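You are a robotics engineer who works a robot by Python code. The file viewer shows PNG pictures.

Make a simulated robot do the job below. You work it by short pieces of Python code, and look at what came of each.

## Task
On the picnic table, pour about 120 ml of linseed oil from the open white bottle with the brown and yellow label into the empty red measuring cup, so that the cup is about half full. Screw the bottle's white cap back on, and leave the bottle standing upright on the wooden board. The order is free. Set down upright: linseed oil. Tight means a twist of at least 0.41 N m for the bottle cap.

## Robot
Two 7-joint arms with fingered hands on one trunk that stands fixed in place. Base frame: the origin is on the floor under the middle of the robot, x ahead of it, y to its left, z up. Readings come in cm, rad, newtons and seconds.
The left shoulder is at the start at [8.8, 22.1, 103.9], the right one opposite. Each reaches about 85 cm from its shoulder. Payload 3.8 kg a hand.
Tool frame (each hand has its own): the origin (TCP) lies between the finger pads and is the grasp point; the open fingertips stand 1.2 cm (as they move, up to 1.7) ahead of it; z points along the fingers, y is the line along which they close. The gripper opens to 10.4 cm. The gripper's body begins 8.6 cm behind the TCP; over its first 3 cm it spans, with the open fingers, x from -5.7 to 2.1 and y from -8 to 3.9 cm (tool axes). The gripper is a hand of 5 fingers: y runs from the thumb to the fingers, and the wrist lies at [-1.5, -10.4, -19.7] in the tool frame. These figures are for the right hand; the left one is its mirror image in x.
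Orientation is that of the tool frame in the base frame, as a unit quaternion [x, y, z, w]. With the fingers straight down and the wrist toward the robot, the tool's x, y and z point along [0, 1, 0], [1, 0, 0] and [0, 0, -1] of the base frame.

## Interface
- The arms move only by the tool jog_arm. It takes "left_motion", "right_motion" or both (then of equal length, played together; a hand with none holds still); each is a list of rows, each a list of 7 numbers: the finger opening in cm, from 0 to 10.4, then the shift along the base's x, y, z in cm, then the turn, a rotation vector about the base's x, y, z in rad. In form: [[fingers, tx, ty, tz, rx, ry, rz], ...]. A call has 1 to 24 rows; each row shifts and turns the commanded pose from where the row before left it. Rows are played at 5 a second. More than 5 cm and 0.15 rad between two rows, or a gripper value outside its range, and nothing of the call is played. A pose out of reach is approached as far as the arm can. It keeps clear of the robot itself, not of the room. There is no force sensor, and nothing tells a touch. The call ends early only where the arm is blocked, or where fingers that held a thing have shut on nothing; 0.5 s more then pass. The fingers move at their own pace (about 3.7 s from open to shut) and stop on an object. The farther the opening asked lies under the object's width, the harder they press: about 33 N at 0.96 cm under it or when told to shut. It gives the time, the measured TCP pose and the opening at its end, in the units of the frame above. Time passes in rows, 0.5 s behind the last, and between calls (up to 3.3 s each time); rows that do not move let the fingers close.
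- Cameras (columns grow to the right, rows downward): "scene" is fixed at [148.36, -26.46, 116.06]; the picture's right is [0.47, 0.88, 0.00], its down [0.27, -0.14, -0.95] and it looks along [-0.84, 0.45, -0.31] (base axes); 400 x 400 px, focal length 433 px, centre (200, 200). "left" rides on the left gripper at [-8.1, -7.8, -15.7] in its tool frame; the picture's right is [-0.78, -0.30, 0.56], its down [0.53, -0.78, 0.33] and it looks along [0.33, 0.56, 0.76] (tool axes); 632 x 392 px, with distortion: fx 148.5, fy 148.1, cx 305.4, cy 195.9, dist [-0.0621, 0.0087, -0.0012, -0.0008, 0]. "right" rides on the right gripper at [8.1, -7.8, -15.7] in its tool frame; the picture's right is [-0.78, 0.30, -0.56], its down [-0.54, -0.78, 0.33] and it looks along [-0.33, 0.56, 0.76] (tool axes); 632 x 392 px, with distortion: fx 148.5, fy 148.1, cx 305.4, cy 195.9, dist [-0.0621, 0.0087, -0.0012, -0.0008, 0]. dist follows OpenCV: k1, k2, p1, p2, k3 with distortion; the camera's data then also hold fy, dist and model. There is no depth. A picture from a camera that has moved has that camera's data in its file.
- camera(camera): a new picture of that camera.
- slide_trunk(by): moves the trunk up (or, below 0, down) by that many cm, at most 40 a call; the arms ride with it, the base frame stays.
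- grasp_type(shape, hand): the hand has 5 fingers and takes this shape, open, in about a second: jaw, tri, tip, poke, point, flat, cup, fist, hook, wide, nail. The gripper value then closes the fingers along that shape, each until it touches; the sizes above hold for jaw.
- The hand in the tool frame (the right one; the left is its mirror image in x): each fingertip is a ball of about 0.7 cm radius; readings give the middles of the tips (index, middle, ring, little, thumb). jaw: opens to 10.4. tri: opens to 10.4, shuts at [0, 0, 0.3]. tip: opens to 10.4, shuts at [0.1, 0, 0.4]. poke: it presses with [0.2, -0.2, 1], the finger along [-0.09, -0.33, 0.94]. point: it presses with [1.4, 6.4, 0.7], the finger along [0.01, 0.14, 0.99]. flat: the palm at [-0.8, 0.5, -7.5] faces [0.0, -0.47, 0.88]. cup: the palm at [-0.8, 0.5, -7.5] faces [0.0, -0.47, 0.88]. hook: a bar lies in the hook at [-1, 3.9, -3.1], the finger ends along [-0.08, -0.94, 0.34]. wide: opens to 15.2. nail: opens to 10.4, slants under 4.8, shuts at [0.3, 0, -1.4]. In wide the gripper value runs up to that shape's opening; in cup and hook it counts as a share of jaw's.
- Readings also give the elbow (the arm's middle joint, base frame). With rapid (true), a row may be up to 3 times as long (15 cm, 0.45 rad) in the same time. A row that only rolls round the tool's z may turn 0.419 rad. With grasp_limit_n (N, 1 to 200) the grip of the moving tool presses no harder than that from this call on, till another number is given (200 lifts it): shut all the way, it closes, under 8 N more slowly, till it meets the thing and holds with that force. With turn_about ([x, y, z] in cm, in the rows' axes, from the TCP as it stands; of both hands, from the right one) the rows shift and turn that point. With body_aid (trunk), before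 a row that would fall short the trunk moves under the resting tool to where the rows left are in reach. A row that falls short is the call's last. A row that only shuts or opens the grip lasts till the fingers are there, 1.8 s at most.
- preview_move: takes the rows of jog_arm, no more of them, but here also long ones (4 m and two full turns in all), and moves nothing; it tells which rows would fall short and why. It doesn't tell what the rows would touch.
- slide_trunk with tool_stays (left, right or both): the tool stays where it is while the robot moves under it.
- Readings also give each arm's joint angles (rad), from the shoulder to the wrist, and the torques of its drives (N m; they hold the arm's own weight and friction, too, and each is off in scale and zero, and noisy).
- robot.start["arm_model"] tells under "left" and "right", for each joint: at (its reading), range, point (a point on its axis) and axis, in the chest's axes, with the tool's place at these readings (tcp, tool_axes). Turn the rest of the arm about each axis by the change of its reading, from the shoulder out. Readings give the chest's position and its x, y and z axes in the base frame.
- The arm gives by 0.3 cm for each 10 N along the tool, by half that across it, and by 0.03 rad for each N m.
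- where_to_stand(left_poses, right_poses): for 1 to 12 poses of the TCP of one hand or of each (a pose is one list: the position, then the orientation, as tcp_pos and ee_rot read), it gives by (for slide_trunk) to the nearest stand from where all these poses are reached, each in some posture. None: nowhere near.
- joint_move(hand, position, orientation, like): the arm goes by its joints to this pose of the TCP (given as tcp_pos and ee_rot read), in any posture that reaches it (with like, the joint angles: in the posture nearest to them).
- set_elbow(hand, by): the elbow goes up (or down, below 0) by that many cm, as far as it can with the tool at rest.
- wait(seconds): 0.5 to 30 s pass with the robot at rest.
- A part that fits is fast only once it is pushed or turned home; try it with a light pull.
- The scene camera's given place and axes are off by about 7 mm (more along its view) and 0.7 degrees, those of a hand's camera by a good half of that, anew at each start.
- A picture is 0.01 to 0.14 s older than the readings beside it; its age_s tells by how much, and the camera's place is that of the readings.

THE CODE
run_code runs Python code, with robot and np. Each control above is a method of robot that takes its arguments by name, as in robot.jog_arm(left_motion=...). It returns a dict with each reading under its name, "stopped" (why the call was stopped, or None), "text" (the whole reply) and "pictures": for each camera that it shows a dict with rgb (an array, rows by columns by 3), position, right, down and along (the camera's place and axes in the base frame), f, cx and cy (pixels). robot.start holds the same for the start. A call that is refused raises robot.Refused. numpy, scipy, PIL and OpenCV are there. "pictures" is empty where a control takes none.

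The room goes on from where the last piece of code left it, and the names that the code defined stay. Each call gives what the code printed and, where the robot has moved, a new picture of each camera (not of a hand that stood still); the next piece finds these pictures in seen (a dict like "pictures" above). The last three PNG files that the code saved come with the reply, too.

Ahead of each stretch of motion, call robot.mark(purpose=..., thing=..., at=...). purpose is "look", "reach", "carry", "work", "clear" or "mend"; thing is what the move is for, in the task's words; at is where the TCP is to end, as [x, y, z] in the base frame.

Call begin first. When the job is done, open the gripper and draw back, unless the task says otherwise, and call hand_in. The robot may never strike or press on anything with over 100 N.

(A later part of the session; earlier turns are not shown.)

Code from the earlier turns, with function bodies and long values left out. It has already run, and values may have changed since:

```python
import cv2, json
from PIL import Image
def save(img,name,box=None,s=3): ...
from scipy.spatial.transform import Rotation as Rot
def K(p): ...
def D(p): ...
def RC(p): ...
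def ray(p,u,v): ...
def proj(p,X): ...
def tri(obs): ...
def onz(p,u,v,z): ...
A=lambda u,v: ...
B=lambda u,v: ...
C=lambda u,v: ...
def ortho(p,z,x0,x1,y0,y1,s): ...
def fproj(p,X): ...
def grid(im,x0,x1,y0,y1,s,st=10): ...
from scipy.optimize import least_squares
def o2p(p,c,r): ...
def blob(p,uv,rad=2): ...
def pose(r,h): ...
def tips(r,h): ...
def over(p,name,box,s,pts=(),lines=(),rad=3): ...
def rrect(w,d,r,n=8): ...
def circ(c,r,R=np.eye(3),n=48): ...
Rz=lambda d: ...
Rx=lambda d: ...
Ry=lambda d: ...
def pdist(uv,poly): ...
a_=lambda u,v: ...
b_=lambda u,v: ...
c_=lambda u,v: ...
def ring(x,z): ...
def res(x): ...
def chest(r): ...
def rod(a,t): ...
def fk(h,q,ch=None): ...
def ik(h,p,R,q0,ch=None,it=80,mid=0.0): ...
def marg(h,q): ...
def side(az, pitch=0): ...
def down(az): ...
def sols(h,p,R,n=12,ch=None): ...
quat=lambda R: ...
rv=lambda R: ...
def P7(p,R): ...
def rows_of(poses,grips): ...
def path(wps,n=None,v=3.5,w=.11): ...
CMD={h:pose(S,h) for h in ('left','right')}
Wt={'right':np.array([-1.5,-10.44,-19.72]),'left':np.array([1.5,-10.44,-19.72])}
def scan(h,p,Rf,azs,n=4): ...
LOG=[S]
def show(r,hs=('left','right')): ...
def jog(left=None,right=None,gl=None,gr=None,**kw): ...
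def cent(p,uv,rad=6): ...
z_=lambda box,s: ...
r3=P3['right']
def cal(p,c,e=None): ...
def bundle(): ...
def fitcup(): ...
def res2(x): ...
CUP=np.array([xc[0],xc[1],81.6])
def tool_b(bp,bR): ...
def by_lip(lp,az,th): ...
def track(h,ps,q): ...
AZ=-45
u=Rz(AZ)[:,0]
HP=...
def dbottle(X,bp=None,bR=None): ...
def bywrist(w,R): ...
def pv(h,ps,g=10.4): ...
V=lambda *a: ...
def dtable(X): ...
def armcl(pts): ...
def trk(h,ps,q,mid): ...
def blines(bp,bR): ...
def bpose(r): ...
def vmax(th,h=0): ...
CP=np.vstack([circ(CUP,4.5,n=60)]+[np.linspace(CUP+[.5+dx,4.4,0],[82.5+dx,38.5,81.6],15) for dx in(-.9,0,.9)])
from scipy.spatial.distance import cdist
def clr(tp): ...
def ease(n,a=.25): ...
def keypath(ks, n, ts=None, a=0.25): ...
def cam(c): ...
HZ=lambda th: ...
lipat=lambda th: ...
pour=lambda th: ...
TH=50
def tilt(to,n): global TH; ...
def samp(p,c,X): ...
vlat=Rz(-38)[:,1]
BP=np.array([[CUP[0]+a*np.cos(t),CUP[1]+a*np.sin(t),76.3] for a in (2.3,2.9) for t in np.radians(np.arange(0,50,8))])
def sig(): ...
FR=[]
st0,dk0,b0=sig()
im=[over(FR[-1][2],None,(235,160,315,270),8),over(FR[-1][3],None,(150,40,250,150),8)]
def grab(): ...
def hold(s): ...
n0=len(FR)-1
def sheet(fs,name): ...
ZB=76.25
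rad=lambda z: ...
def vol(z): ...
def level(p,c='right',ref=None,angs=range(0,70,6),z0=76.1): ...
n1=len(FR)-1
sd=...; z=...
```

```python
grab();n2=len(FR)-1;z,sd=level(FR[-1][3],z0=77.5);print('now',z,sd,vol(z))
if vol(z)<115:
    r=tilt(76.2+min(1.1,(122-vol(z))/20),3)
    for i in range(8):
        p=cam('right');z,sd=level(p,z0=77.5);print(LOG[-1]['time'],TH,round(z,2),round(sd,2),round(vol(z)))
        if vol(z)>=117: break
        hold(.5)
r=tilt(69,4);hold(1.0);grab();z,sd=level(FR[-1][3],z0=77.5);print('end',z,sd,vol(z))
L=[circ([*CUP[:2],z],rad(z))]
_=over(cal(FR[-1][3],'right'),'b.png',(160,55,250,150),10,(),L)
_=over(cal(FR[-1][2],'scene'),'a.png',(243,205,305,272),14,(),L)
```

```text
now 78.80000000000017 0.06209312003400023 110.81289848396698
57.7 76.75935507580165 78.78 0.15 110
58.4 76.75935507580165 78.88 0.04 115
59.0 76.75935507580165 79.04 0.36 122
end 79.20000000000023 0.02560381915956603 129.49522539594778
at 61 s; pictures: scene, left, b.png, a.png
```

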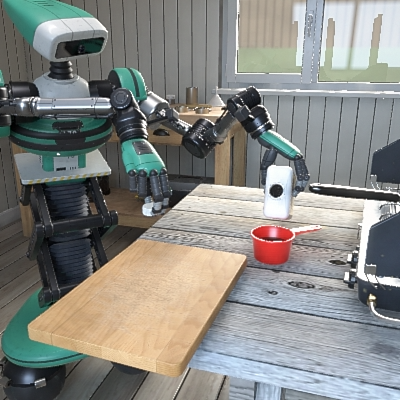

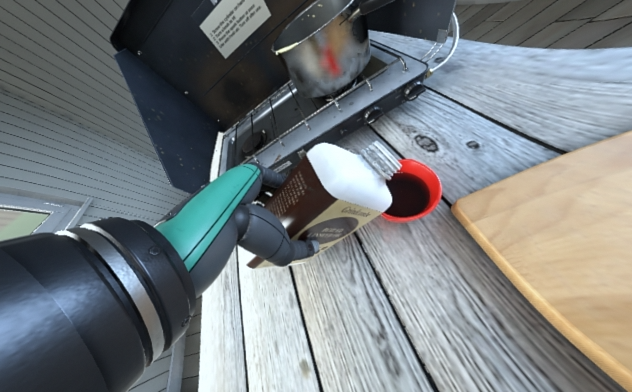

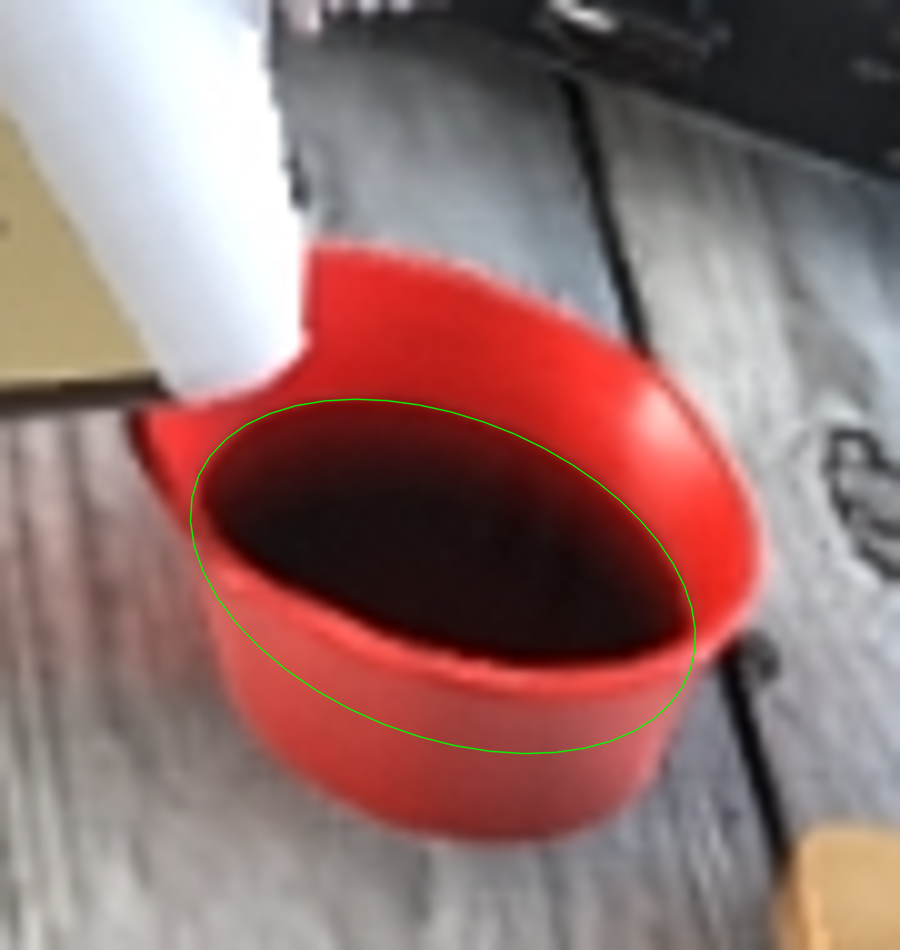

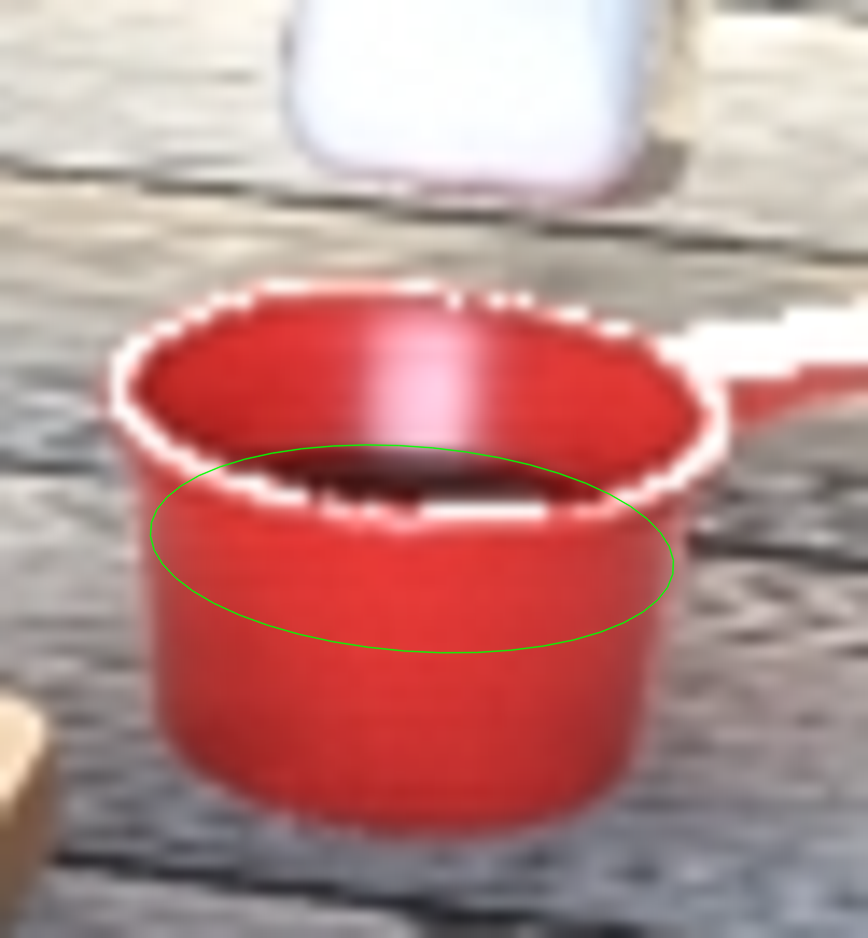

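```python
P9=dict(seen);R9=LOG[-1];l9=P9['left']
a=(55,95,-20,25,14)
ims=[grid(ortho(cal(p,c),78.2,*a),*a,5) for p,c in [(P9['scene'],'scene'),(r3,'right'),(l9,'left')]]
Image.fromarray(np.hstack(ims)).save('a.png')
_=over(cal(l9,'left'),'b.png',(230,125,420,285),6,tips(R9,'left'),blines(*bpose(R9)))
q=np.array(R9['right_joint angles'])
for c in (V(72,2,99),V(71,2.5,99)):
    q1=trk('right',path([CMD['right'],(c,down(10))]),q,0)[-1][0]
    for azs in (range(10,70,5),range(10,-50,-5)):
        print([(a,round(float(e),2),round(float(q_[3]),2)) for a,(q_,e,_) in zip(azs,trk('right',[(c,down(a)) for a in azs],q1,0))][4:])
```

```text
[(30, 0.0, 0.78), (35, 1.22, 0.84), (40, 3.61, 0.9), (45, 5.29, 0.97), (50, 6.74, 1.03), (55, 8.02, 1.08), (60, 9.12, 1.14), (65, 9.97, 1.19)]
[(-10, 0.0, 0.73), (-15, 0.0, 0.68), (-20, 0.0, 0.6), (-25, 0.0, 0.5), (-30, 0.0, 0.29), (-35, 3.77, 0.21), (-40, 4.65, 0.37), (-45, 5.55, 0.43)]
[(30, 0.0, 0.86), (35, 0.68, 0.86), (40, 3.65, 0.93), (45, 5.3, 0.99), (50, 6.83, 1.05), (55, 8.23, 1.11), (60, 9.49, 1.16), (65, 10.54, 1.21)]
[(-10, 0.0, 0.81), (-15, 0.0, 0.76), (-20, 0.0, 0.69), (-25, 0.0, 0.61), (-30, 0.0, 0.49), (-35, 0.02, 0.19), (-40, 5.27, 0.21), (-45, 5.99, 0.35)]
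at 61 s; pictures: a.png, b.png
```

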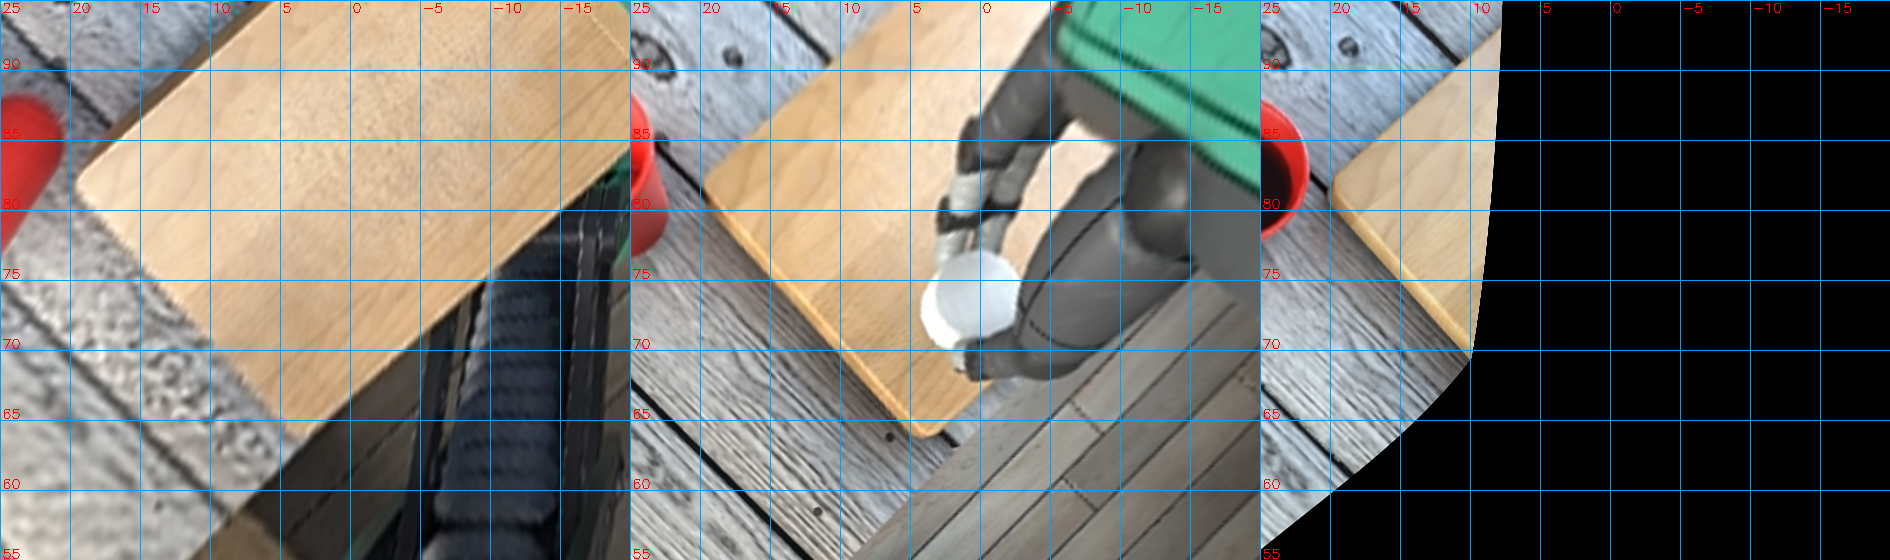

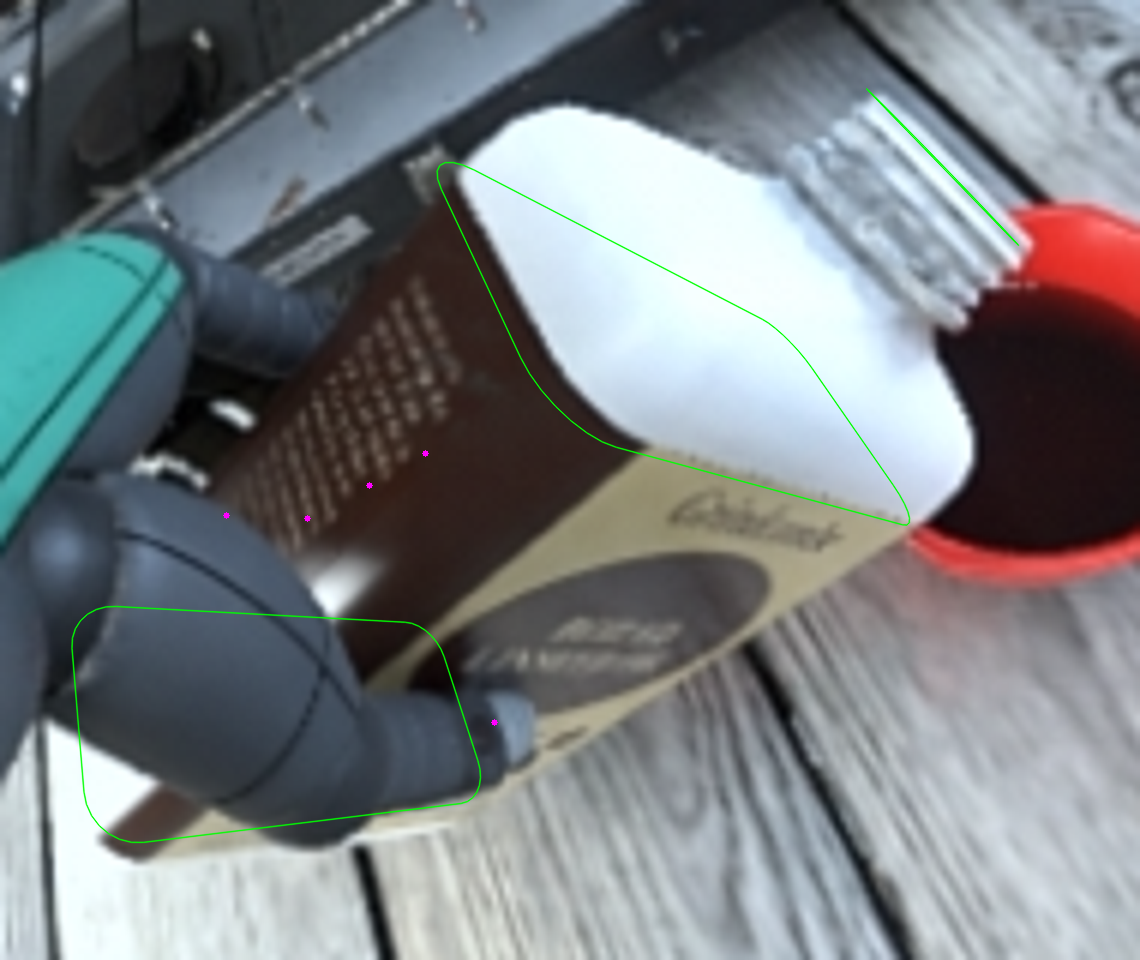

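```python
FAZ=-48.6;BF=V(72.5,1.15,78.2)
Tend=tool_b(BF+[0,0,1.5],Rz(FAZ))
psL=keypath([[*CMD['left'][0],AZ,69],[72.3,35.3,89.5,AZ,52],[69.3,30,91,AZ-1,24],[68.3,19,90.5,AZ-2,5],[70,9,89.3,FAZ,0],[*Tend[0],FAZ,0]],24,ts=[0,.14,.38,.62,.83,1])
psR=path([CMD['right'],(V(71.3,-1.2,103.5),down(22))],n=11);psR+= [psR[-1]]*(25-len(psR))
o=trk('left',psL,R9['left_joint angles'],0)
for a,b,(q,e,pts) in list(zip(psL,psR,o))[::2]:
    print(a[0],q,round(e,2),np.round(armcl(pts),1),np.array(clr(a)),round(cdist(a[0]+HP@a[1].T,CP).min(),1),'R',round(dbottle(b[0]+(HP*[-1,.6,1])@b[1].T-[0,0,1],*bpose(a)).min(),1),round(cdist(a[0]+np.vstack([HP,Wt['left']])@a[1].T,b[0]+np.vstack([HP*[-1,1,1],Wt['right']])@b[1].T).min(),1))
print(robot.preview_move(left_motion=rows_of(psL,[2.8]*24),right_motion=rows_of(psR,[2.8]*24))['text'])
```

```text
[72.17 35.73 87.21] [ 1.33  0.53 -0.48  1.21  0.3  -1.59  0.91] 0.0 [17.3 17.3] [1.7 2. ] 7.2 R 20.6 16.1
[72.23 35.71 87.73] [ 1.31  0.54 -0.44  1.25  0.32 -1.57  0.93] 0.0 [17. 17.] [2.5 2.2] 7.6 R 21.3 17.3
[72.29 35.54 88.83] [ 1.24  0.57 -0.37  1.33  0.38 -1.52  0.97] 0.0 [15.9 15.9] [3.9 2.7] 8.5 R 22.3 19.7
[72.08 34.89 89.9 ] [ 1.12  0.6  -0.24  1.46  0.45 -1.43  1.04] 0.0 [13.7 13.7] [4.9 3.2] 9.5 R 23.1 22.9
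[70.49 32.65 90.72] [ 0.93  0.6  -0.11  1.65  0.52 -1.31  1.15] 0.0 [10.4 10.4] [4.9 3.9] 10.8 R 22.2 25.7
[69.21 29.54 91.  ] [ 0.77  0.55 -0.02  1.8   0.53 -1.18  1.24] 0.0 [7.7 7.7] [4.  4.5] 10.5 R 20.9 28.4
[68.61 25.01 90.84] [ 0.66  0.45 -0.01  1.89  0.46 -1.04  1.33] 0.0 [7.1 7.1] [4.  4.9] 8.7 R 17.4 25.9
[68.31 19.69 90.54] [ 0.6   0.33 -0.06  1.94  0.34 -0.93  1.41] 0.0 [8.9 8. ] [6.9 5.3] 8.1 R 13.0 22.7
[68.77 14.63 90.06] [ 0.59  0.22 -0.13  1.92  0.22 -0.85  1.46] 0.0 [11.  9.] [10.5  5.2] 8.9 R 8.7 19.3
[69.87  9.61 89.38] [ 0.61  0.1  -0.2   1.85  0.09 -0.79  1.5 ] 0.0 [12.8 10.2] [12.6  4.7] 10.6 R 4.9 16.6
[70.85  5.39 88.84] [ 0.64  0.   -0.25  1.77 -0.03 -0.76  1.53] 0.0 [14.5 11.5] [15.3  4.2] 12.7 R 3.5 15.3
[71.56  2.84 88.5 ] [ 0.67 -0.06 -0.28  1.71 -0.11 -0.74  1.56] 0.0 [15.5 12.4] [17.1  3.8] 14.2 R 2.0 14.3
[71.88  1.79 88.36] [ 0.68 -0.09 -0.28  1.68 -0.14 -0.73  1.57] 0.0 [15.9 12.7] [17.9  3.7] 14.9 R 2.0 13.4
every row is in reach
left fingertips at the last pose, as now bent (base frame): [[74.5, 3.3, 88.8], [74.3, 3.7, 87.2], [73.7, 4.3, 85.6], [73.2, 5.8, 84.6], [69.6, -0.6, 88.3]]
right fingertips at the last pose, as now bent (base frame): [[73.1, 0.5, 103.2], [73.9, -1.2, 103.2], [71.7, -3.8, 110.2], [72.1, -4.9, 110.6], [69.0, -2.1, 103.3]]
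at 61 s; pictures: scene
```

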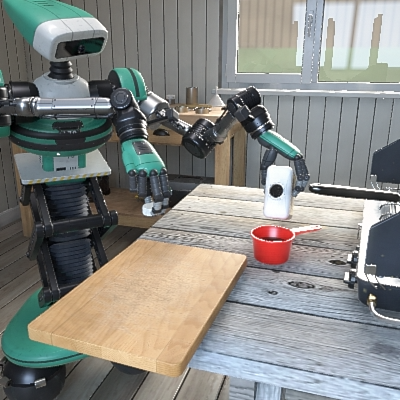

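```python
robot.mark(purpose='carry',thing='linseed oil bottle',at=list(map(float,tool_b(BF,Rz(FAZ))[0])))
r=jog(left=psL,right=psR);show(r)
```

```text
t 67.2 stopped None chest [4.98, -0.02, 105.01]
left [71.9   1.77 88.24] err [ 0.02 -0.02 -0.12] [0.11 0.15 0.33] grip 3.86 
  q [0.808, 0.204, -0.553, 1.682, -0.162, -0.784, 1.991] 
  tq [18.5, -1.71, 4.75, 9.57, -0.77, 2.07, 0.25] elbow [25.75, 26.78, 80.41]
right [ 71.19  -1.4  103.57] err [-0.11 -0.2   0.07] [0.16 0.03 0.27] grip 3.27 
  q [2.1, 0.185, -1.356, 0.867, -1.745, 1.311, -2.824] 
  tq [18.23, 1.64, 5.46, -0.35, -0.11, -0.65, -0.08] elbow [36.85, -24.72, 111.54]
at 67 s; pictures: scene, right, left
```

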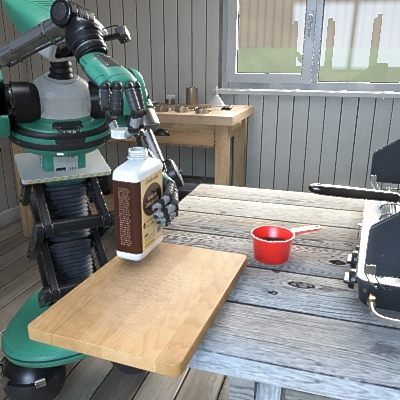

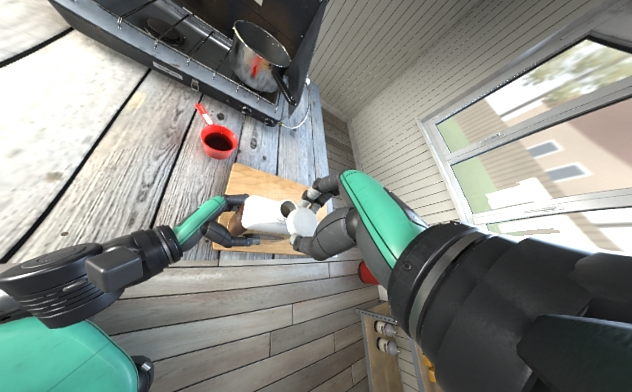

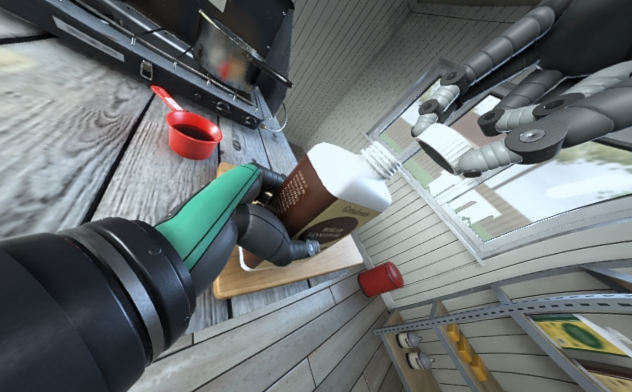

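```python
PA=dict(seen);RA=LOG[-1]
L=blines(*bpose(RA))
_=over(cal(PA['left'],'left'),'a.png',(230,125,420,285),6,(),L)
_=over(cal(PA['scene'],'scene'),'b.png',(95,115,190,270),7,(),L)
_=over(cal(PA['right'],'right'),'c.png',(200,155,340,270),7,(),L)
```

```text
at 67 s; pictures: a.png, b.png, c.png
```

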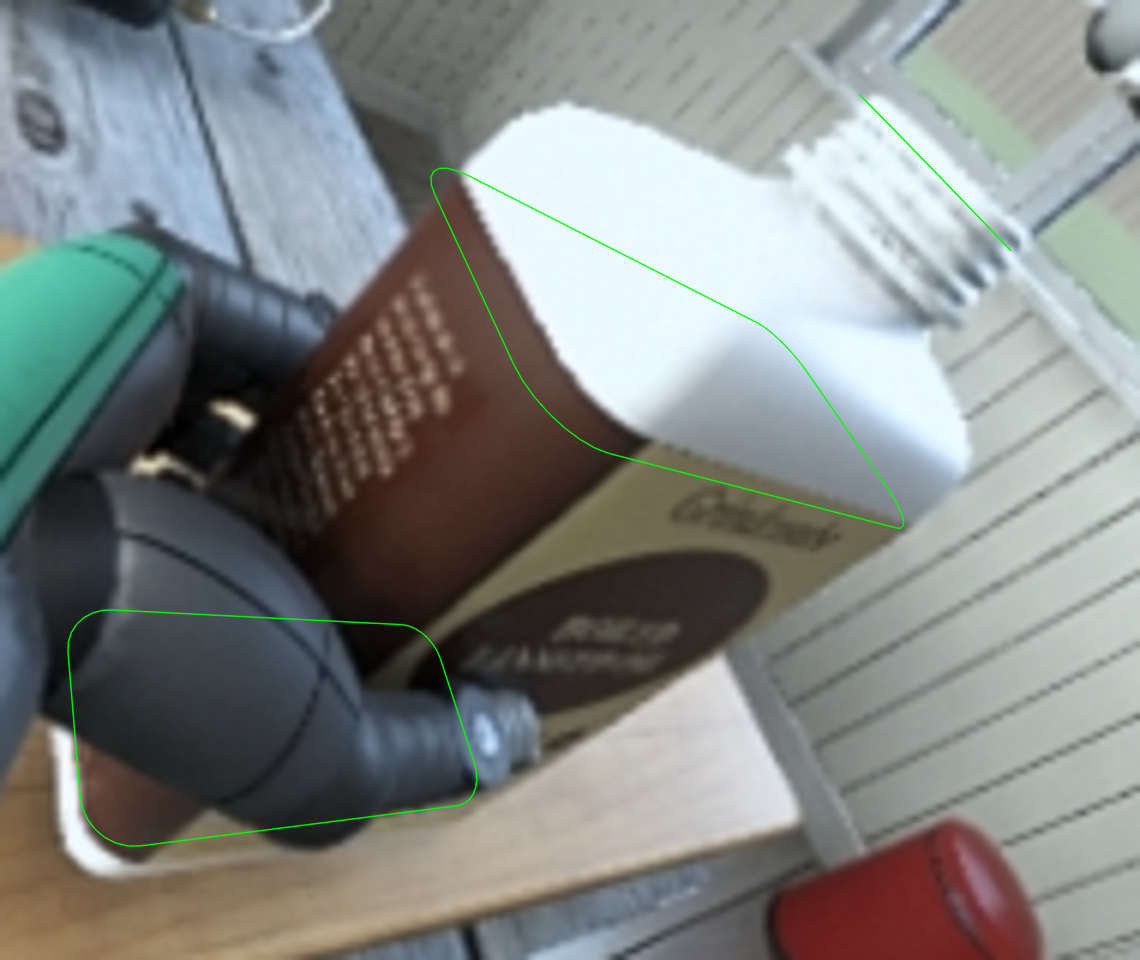

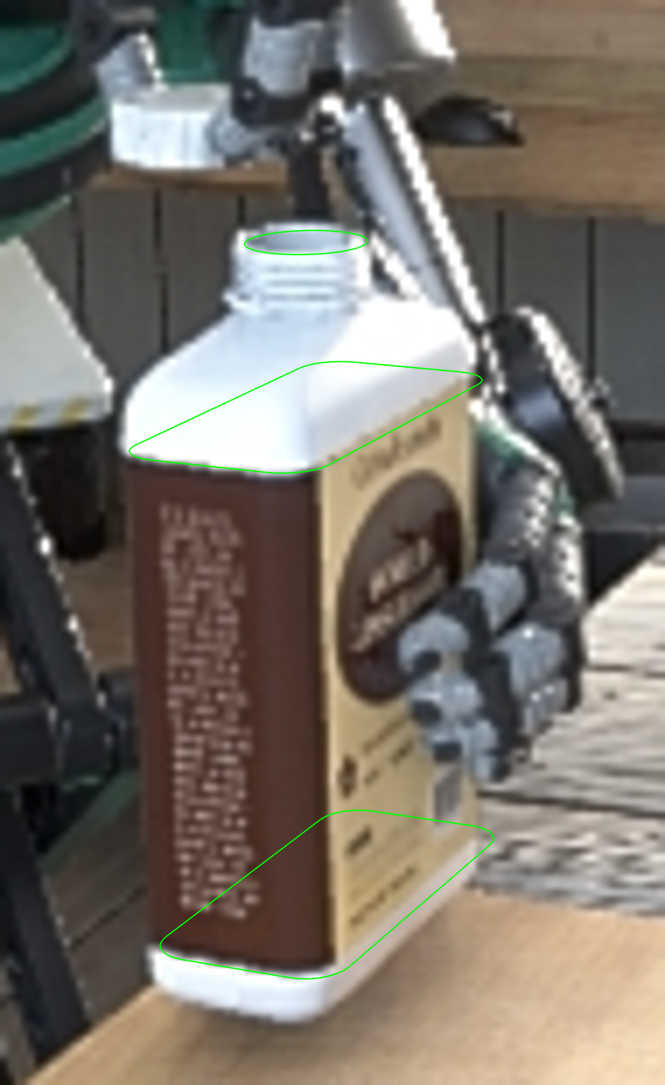

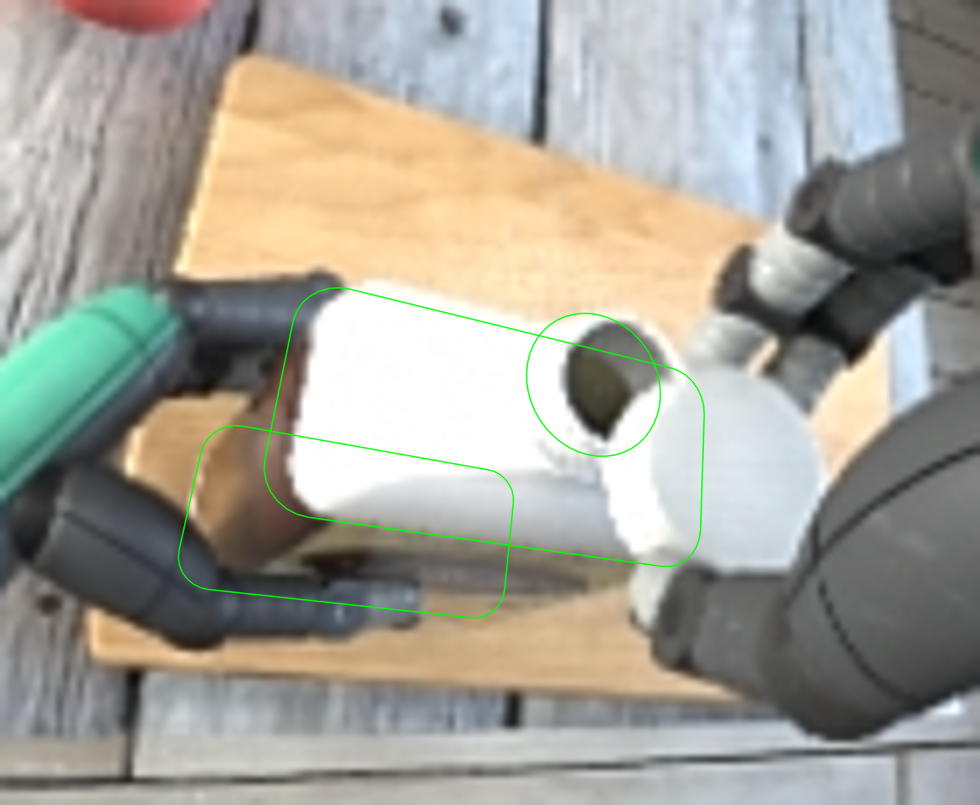

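```python
fl=z_((230,125),6);fs=z_((95,115),7);fr=z_((200,155),7)
CA={c:cal(PA[c],c) for c in PA}
bp0,bR0=bpose(RA)
dat=[('left',1,[fl(*a) for a in [(462,178),(495,245),(545,338),(585,397),(650,441),(780,484),(900,525)]]),('left',0,[fl(*a) for a in [(76,750),(82,805),(105,846),(145,859),(230,845)]]),
('scene',1,[fs(*a) for a in [(124,455),(200,466),(290,473),(320,468),(400,425)]]),('scene',0,[fs(*a) for a in [(152,945),(200,961),(290,977),(335,968),(400,915),(470,848)]]),
('right',1,[fr(*a) for a in [(315,320),(300,400),(290,470),(300,502),(335,516)]]),('right',0,[fr(*a) for a in [(225,440),(200,500),(195,545)]])]
def pp(x): return bp0+x[:3],Rot.from_rotvec(x[3:]).as_matrix()@bR0
def res3(x):
    bp,bR=pp(x);L=blines(bp,bR);r=[]
    for c,i,pts in dat: poly=fproj(CA[c],L[i]);r+=[pdist(q,poly)*(1 if c=='scene' else .5) for q in pts]
    M=bp+bR[:,2]*20.43
    r+=list(fproj(CA['scene'],M)[0]-fs(300,240))+list(.6*(fproj(CA['right'],M)[0]-fr(617,381)))+list(.6*(fproj(CA['left'],M)[0]-fl(952,168)))
    return r
s=least_squares(res3,np.r_[.4,-.4,0,0,0,0]);bp,bR=pp(s.x);print(bp,bR[:,2]*57.3,np.degrees(rv(Rz(FAZ).T@bR)),bp+bR[:,2]*20.43,s.fun)
print(tri([(CA['scene'],*A(740,767)[1:]),(CA['right'],*fr(236,60)),(cal(r3,'right'),*z_((160,65),12)(985,877))]))
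```

```text
[72.24  0.95 79.76] [ 2.03 -0.34 57.26] [-1.29  1.6   0.51] [ 72.96   0.83 100.17] [ 0.15  0.05  0.06  0.01  0.15  0.03  0.18  0.59  0.56  0.49  0.37  0.08  0.05  0.31  0.49  0.18  0.36  0.07  0.02  0.01  0.03  0.64  0.35  0.24
  0.27  0.37  0.    0.11  0.42  0.6   0.94  0.08 -0.1   0.16 -0.05 -0.19  0.22]
(array([81.97, 19.64, 78.22]), array([0.13, 0.22, 0.17]))
at 67 s; pictures: none, as the robot has not moved
```

```python
p,R=pose(RA,'left');bR_=Rot.from_rotvec(s.x[3:]*.85).as_matrix()@bR0;bp_=bp+bR[:,2]*12-bR_[:,2]*12
G_R=bR_.T@R;G_p=bR_.T@(p-bp_);print(G_p)
def force(r,r0,h):
    J=fk(h,r[h+'_joint angles'],chest(r))[3].copy();J[:3]/=100;w=1/np.array([.45,.45,.25,.25,.06,.06,.05])
    d=np.array(r[h+'_joint torques'])-np.array(r0[h+'_joint torques'])
    A_=np.vstack([J.T*w[:,None],np.diag([1/20]*3+[1/.3]*3)]);return -np.linalg.lstsq(A_,np.r_[d*w,np.zeros(6)],rcond=None)[0]
tg=tool_b(BF+[0,0,.15],Rz(FAZ))
r=jog(left=path([CMD['left'],tg],n=4));print(bpose(r)[0],force(r,RA,'left'),r['left_joint torques'])
for i in range(4):
    if force(r,RA,'left')[2]>5.5: break
    r=jog(left=[CMD['left'],(CMD['left'][0]-[0,0,.17],CMD['left'][1])]);print(bpose(r)[0],force(r,RA,'left'),r['left_joint torques'])
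show(r,['left'])
```

```text
[-1.09  0.09  8.46]
[72.52  1.21 78.47] [ 0.56  0.35 -0.11  0.03  0.   -0.11] [18.15, -2.48, 4.74, 9.74, -0.74, 2.09, 0.29]
[72.59  1.17 78.31] [ 0.13  0.33  1.86  0.05  0.04 -0.16] [16.86, -2.31, 4.52, 8.72, -0.7, 1.72, 0.24]
[72.6   1.18 78.11] [-1.24  1.42  6.21  0.01 -0.22 -0.09] [14.66, -1.29, 3.06, 6.38, -0.29, 0.85, 0.09]
t 69.3 stopped None chest [4.9, 0.05, 104.93]
left [71.9   2.04 86.57] err [0.05 0.01 0.1 ] [ 0.1  -0.36 -0.12] grip 3.86 
  q [0.763, 0.202, -0.543, 1.655, -0.216, -0.688, 2.014] 
  tq [14.66, -1.29, 3.06, 6.38, -0.29, 0.85, 0.09] elbow [24.57, 26.56, 79.61]
at 69 s; pictures: scene, left
```

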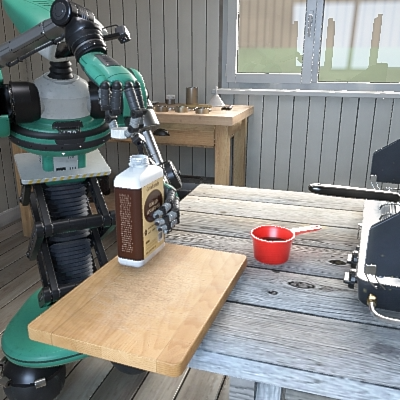

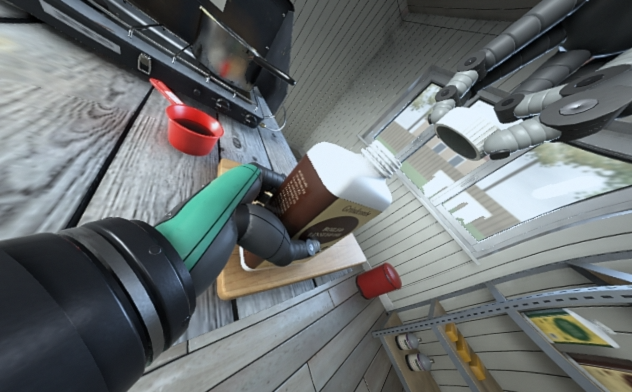

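```python
CT=V(-.2,.2,1.3) # centre of the cap's lower edge, tool frame
MO=V(72.5,1.2,98.63)
def capto(c,az): R=down(az);return np.array(c)-R@CT,R
tg=capto(MO+[0,0,.8],26)
robot.mark(purpose='carry',thing='white cap',at=list(map(float,capto(MO-[0,0,.9],26)[0])))
print(pv('right',[0,tg,capto(MO-[0,0,1],26)]+[capto(MO-[0,0,1],a) for a in (18,10,0,-10,-20,-26,-20,-10,0,10,20,28,31,34)],2.8))
r=jog(right=path([CMD['right'],(tg[0]+[-.2,-.4,1.2],down(25)),tg],n=5));show(r,['right'])
PB={c:cam(c) for c in ('scene','left','right')};RB=r
def caplines(r):
    p,R=pose(r,'right');return [circ(p+R@(CT-[0,0,z]),1.9,R) for z in (0,1.6)]
def look(P,r):
    L=caplines(r)+[circ(MO,1.62)]
    over(cal(P['left'],'left'),'a.png',(350,110,450,200),11,(),L);over(cal(P['scene'],'scene'),'b.png',(108,122,172,178),16,(),L);over(cal(P['right'],'right'),'c.png',(255,180,335,255),12,(),L)
look(PB,RB)
```

```text
every row is in reach
t 71.4 stopped None chest [4.92, 0.06, 104.91]
right [ 72.24   1.12 100.78] err [ 0.01 -0.17  0.05] [-0.16 -0.04 -0.01] grip 3.27 
  q [2.058, 0.099, -1.36, 0.761, -1.737, 1.25, -2.913] 
  tq [18.05, 1.04, 5.27, 0.42, -0.08, -0.74, 0.0] elbow [37.61, -22.15, 110.5]
at 71 s; pictures: scene, right, a.png, b.png, c.png
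```

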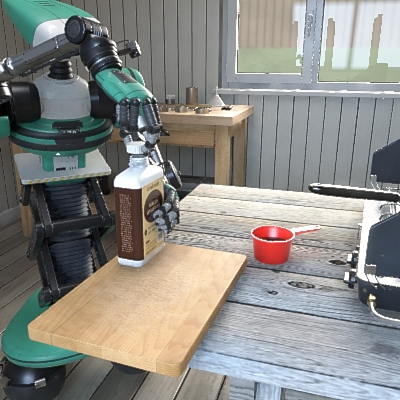

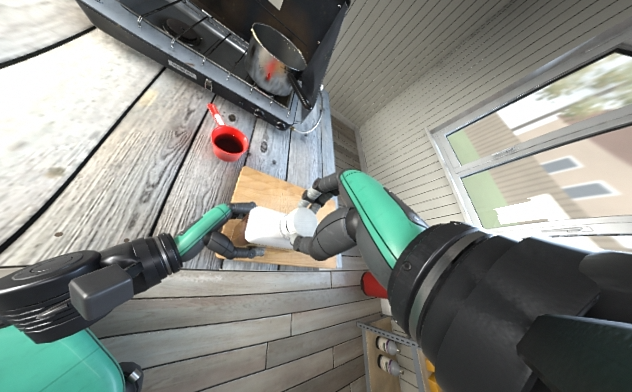

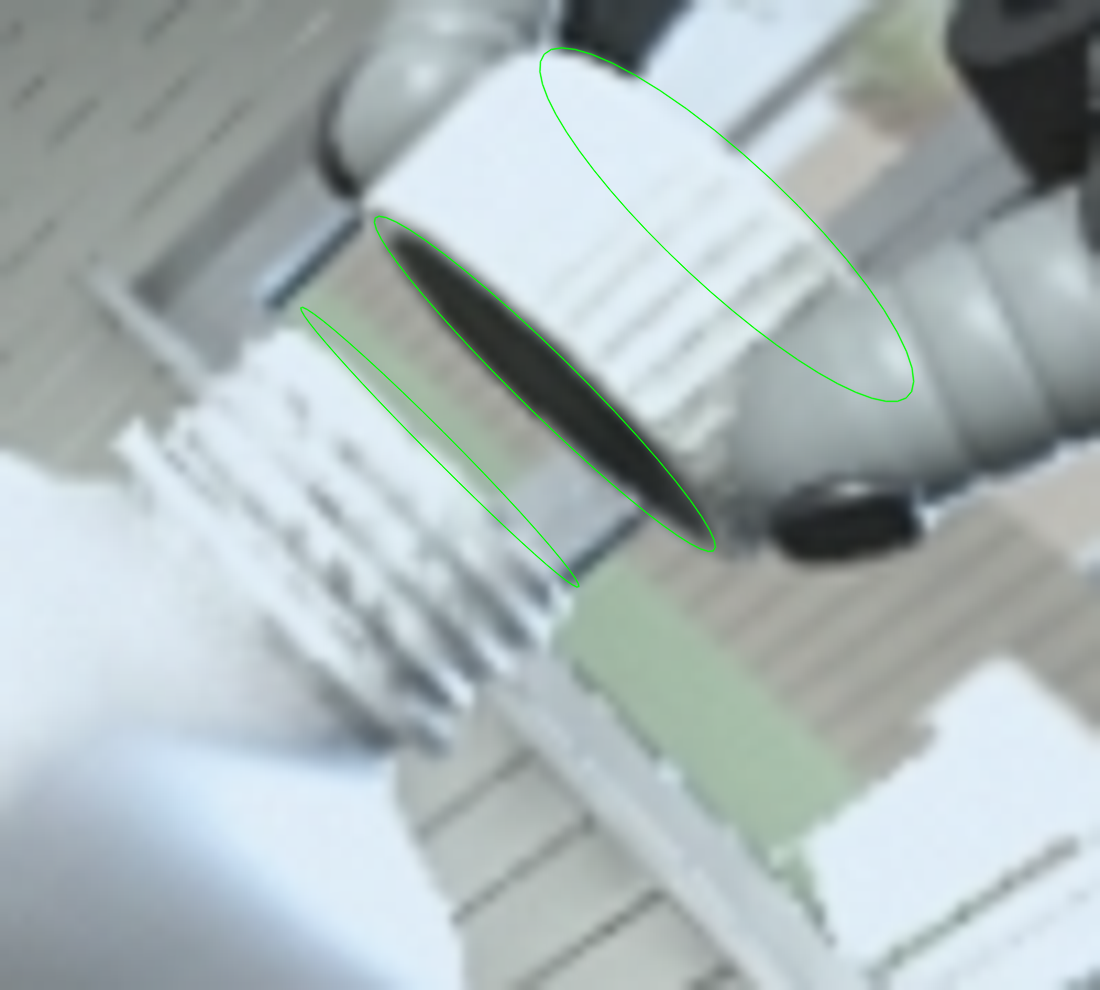

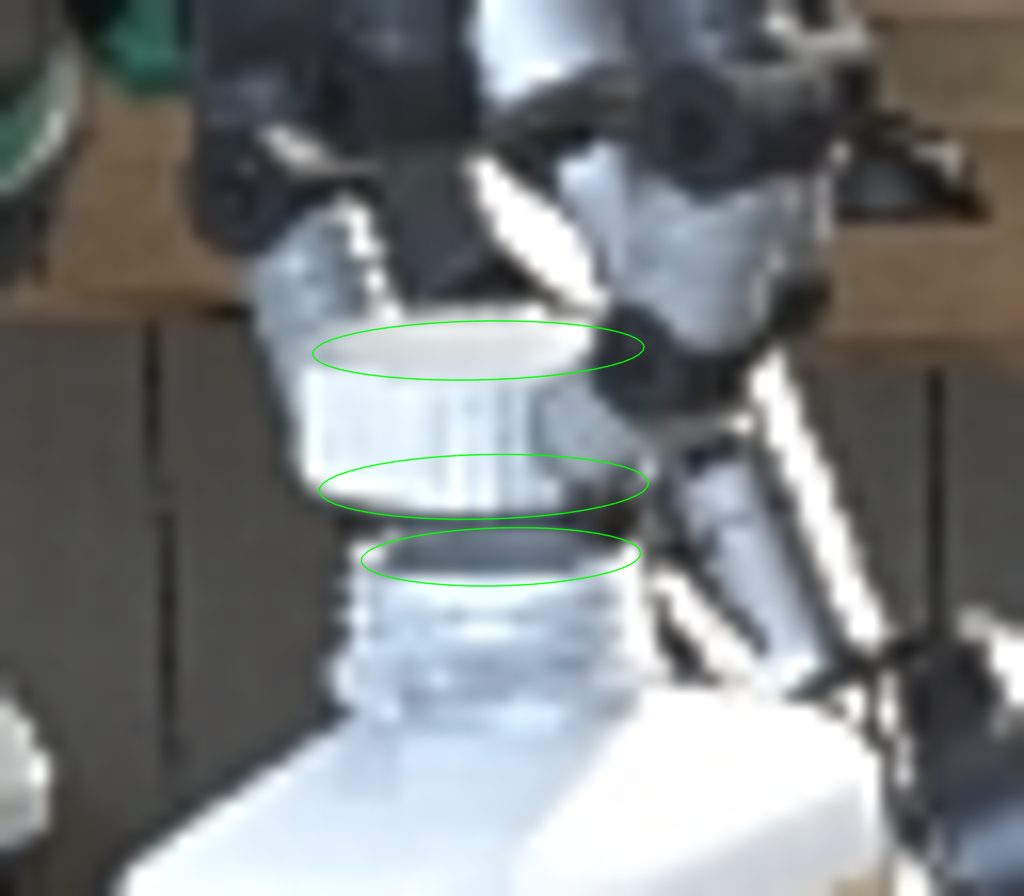

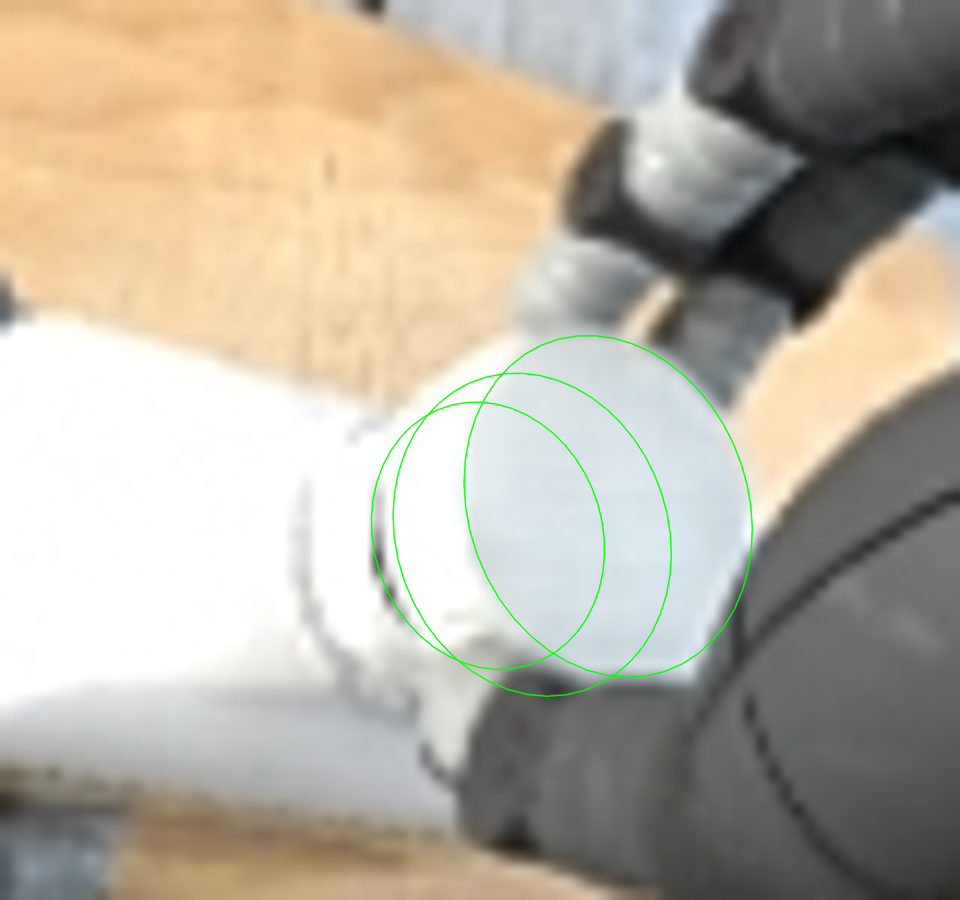

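```python
def rmove(d,n=1,**k): 
    p,R=CMD['right'];return jog(right=[(p+np.array(d)*i/n,R) for i in range(n+1)],**k)
def rep(r,r0=None):
    r0=r0 or RB;p,R=pose(r,'right');print(r['time'],'cap',p+R@CT,'err',p-CMD['right'][0],'rot',np.degrees(rv(R@CMD['right'][1].T)),'g',r['right_grip_width'],'F',force(r,r0,'right'),'L',force(r,r0,'left'))
r=rmove([0,.16,-.6],1);rep(r)
r=rmove([0,0,-.6],2);rep(r)
for i in range(5):
    if force(r,RB,'right')[2]>2.5: break
    r=rmove([0,0,-.25]);rep(r)
PC={c:cam(c) for c in ('scene','left','right')};RC_=r;look(PC,r);print(r['right_fingertips'])
```

```text
71.9 cap [72.51  1.3  99.  ] err [ 0.01 -0.06  0.17] rot [-0.02 -0.26 -0.01] g 3.27 F [-0.94  0.21 -0.16 -0.05 -0.15 -0.04] L [ 0.56 -0.33  0.28  0.06  0.21  0.06]
72.6 cap [72.48  1.16 98.27] err [-0.02 -0.2   0.04] rot [-0.06 -0.1  -0.01] g 3.27 F [-0.02  0.7   0.1  -0.14  0.07 -0.05] L [ 1.18 -0.98 -0.24 -0.01 -0.07  0.14]
73.1 cap [72.51  1.27 98.15] err [ 0.01 -0.09  0.17] rot [-0.06 -0.1  -0.01] g 3.27 F [ 0.06  0.98  0.22 -0.18  0.02 -0.05] L [ 0.47 -0.98  0.32  0.05  0.16  0.17]
73.9 cap [72.43  1.13 97.83] err [-0.07 -0.23  0.1 ] rot [-0.06 -0.1  -0.01] g 3.27 F [ 0.52 -0.17 -1.06 -0.17  0.09 -0.05] L [ 2.87 -0.32  0.75  0.02  0.16  0.14]
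74.2 cap [72.43  1.15 97.8 ] err [-0.07 -0.21  0.32] rot [ 0.04 -0.16 -0.01] g 3.27 F [-0.77  0.1   1.39 -0.14  0.05 -0.06] L [-0.98  2.02  0.71  0.02  0.2  -0.04]
74.9 cap [72.58  1.26 97.67] err [ 0.08 -0.1   0.44] rot [ 0.07 -0.32 -0.01] g 3.28 F [-0.64 -0.39  5.23 -0.09 -0.11 -0.11] L [-0.38  2.45 -0.08 -0.05 -0.    0.08]
[[0.94, 2.4, 0.39], [-0.89, 2.41, 0.39], [-2.55, -0.46, -6.59], [-3.77, -0.57, -7.08], [0.04, -2.4, 0.28]]
at 75 s; pictures: scene, right, a.png, b.png, c.png
```

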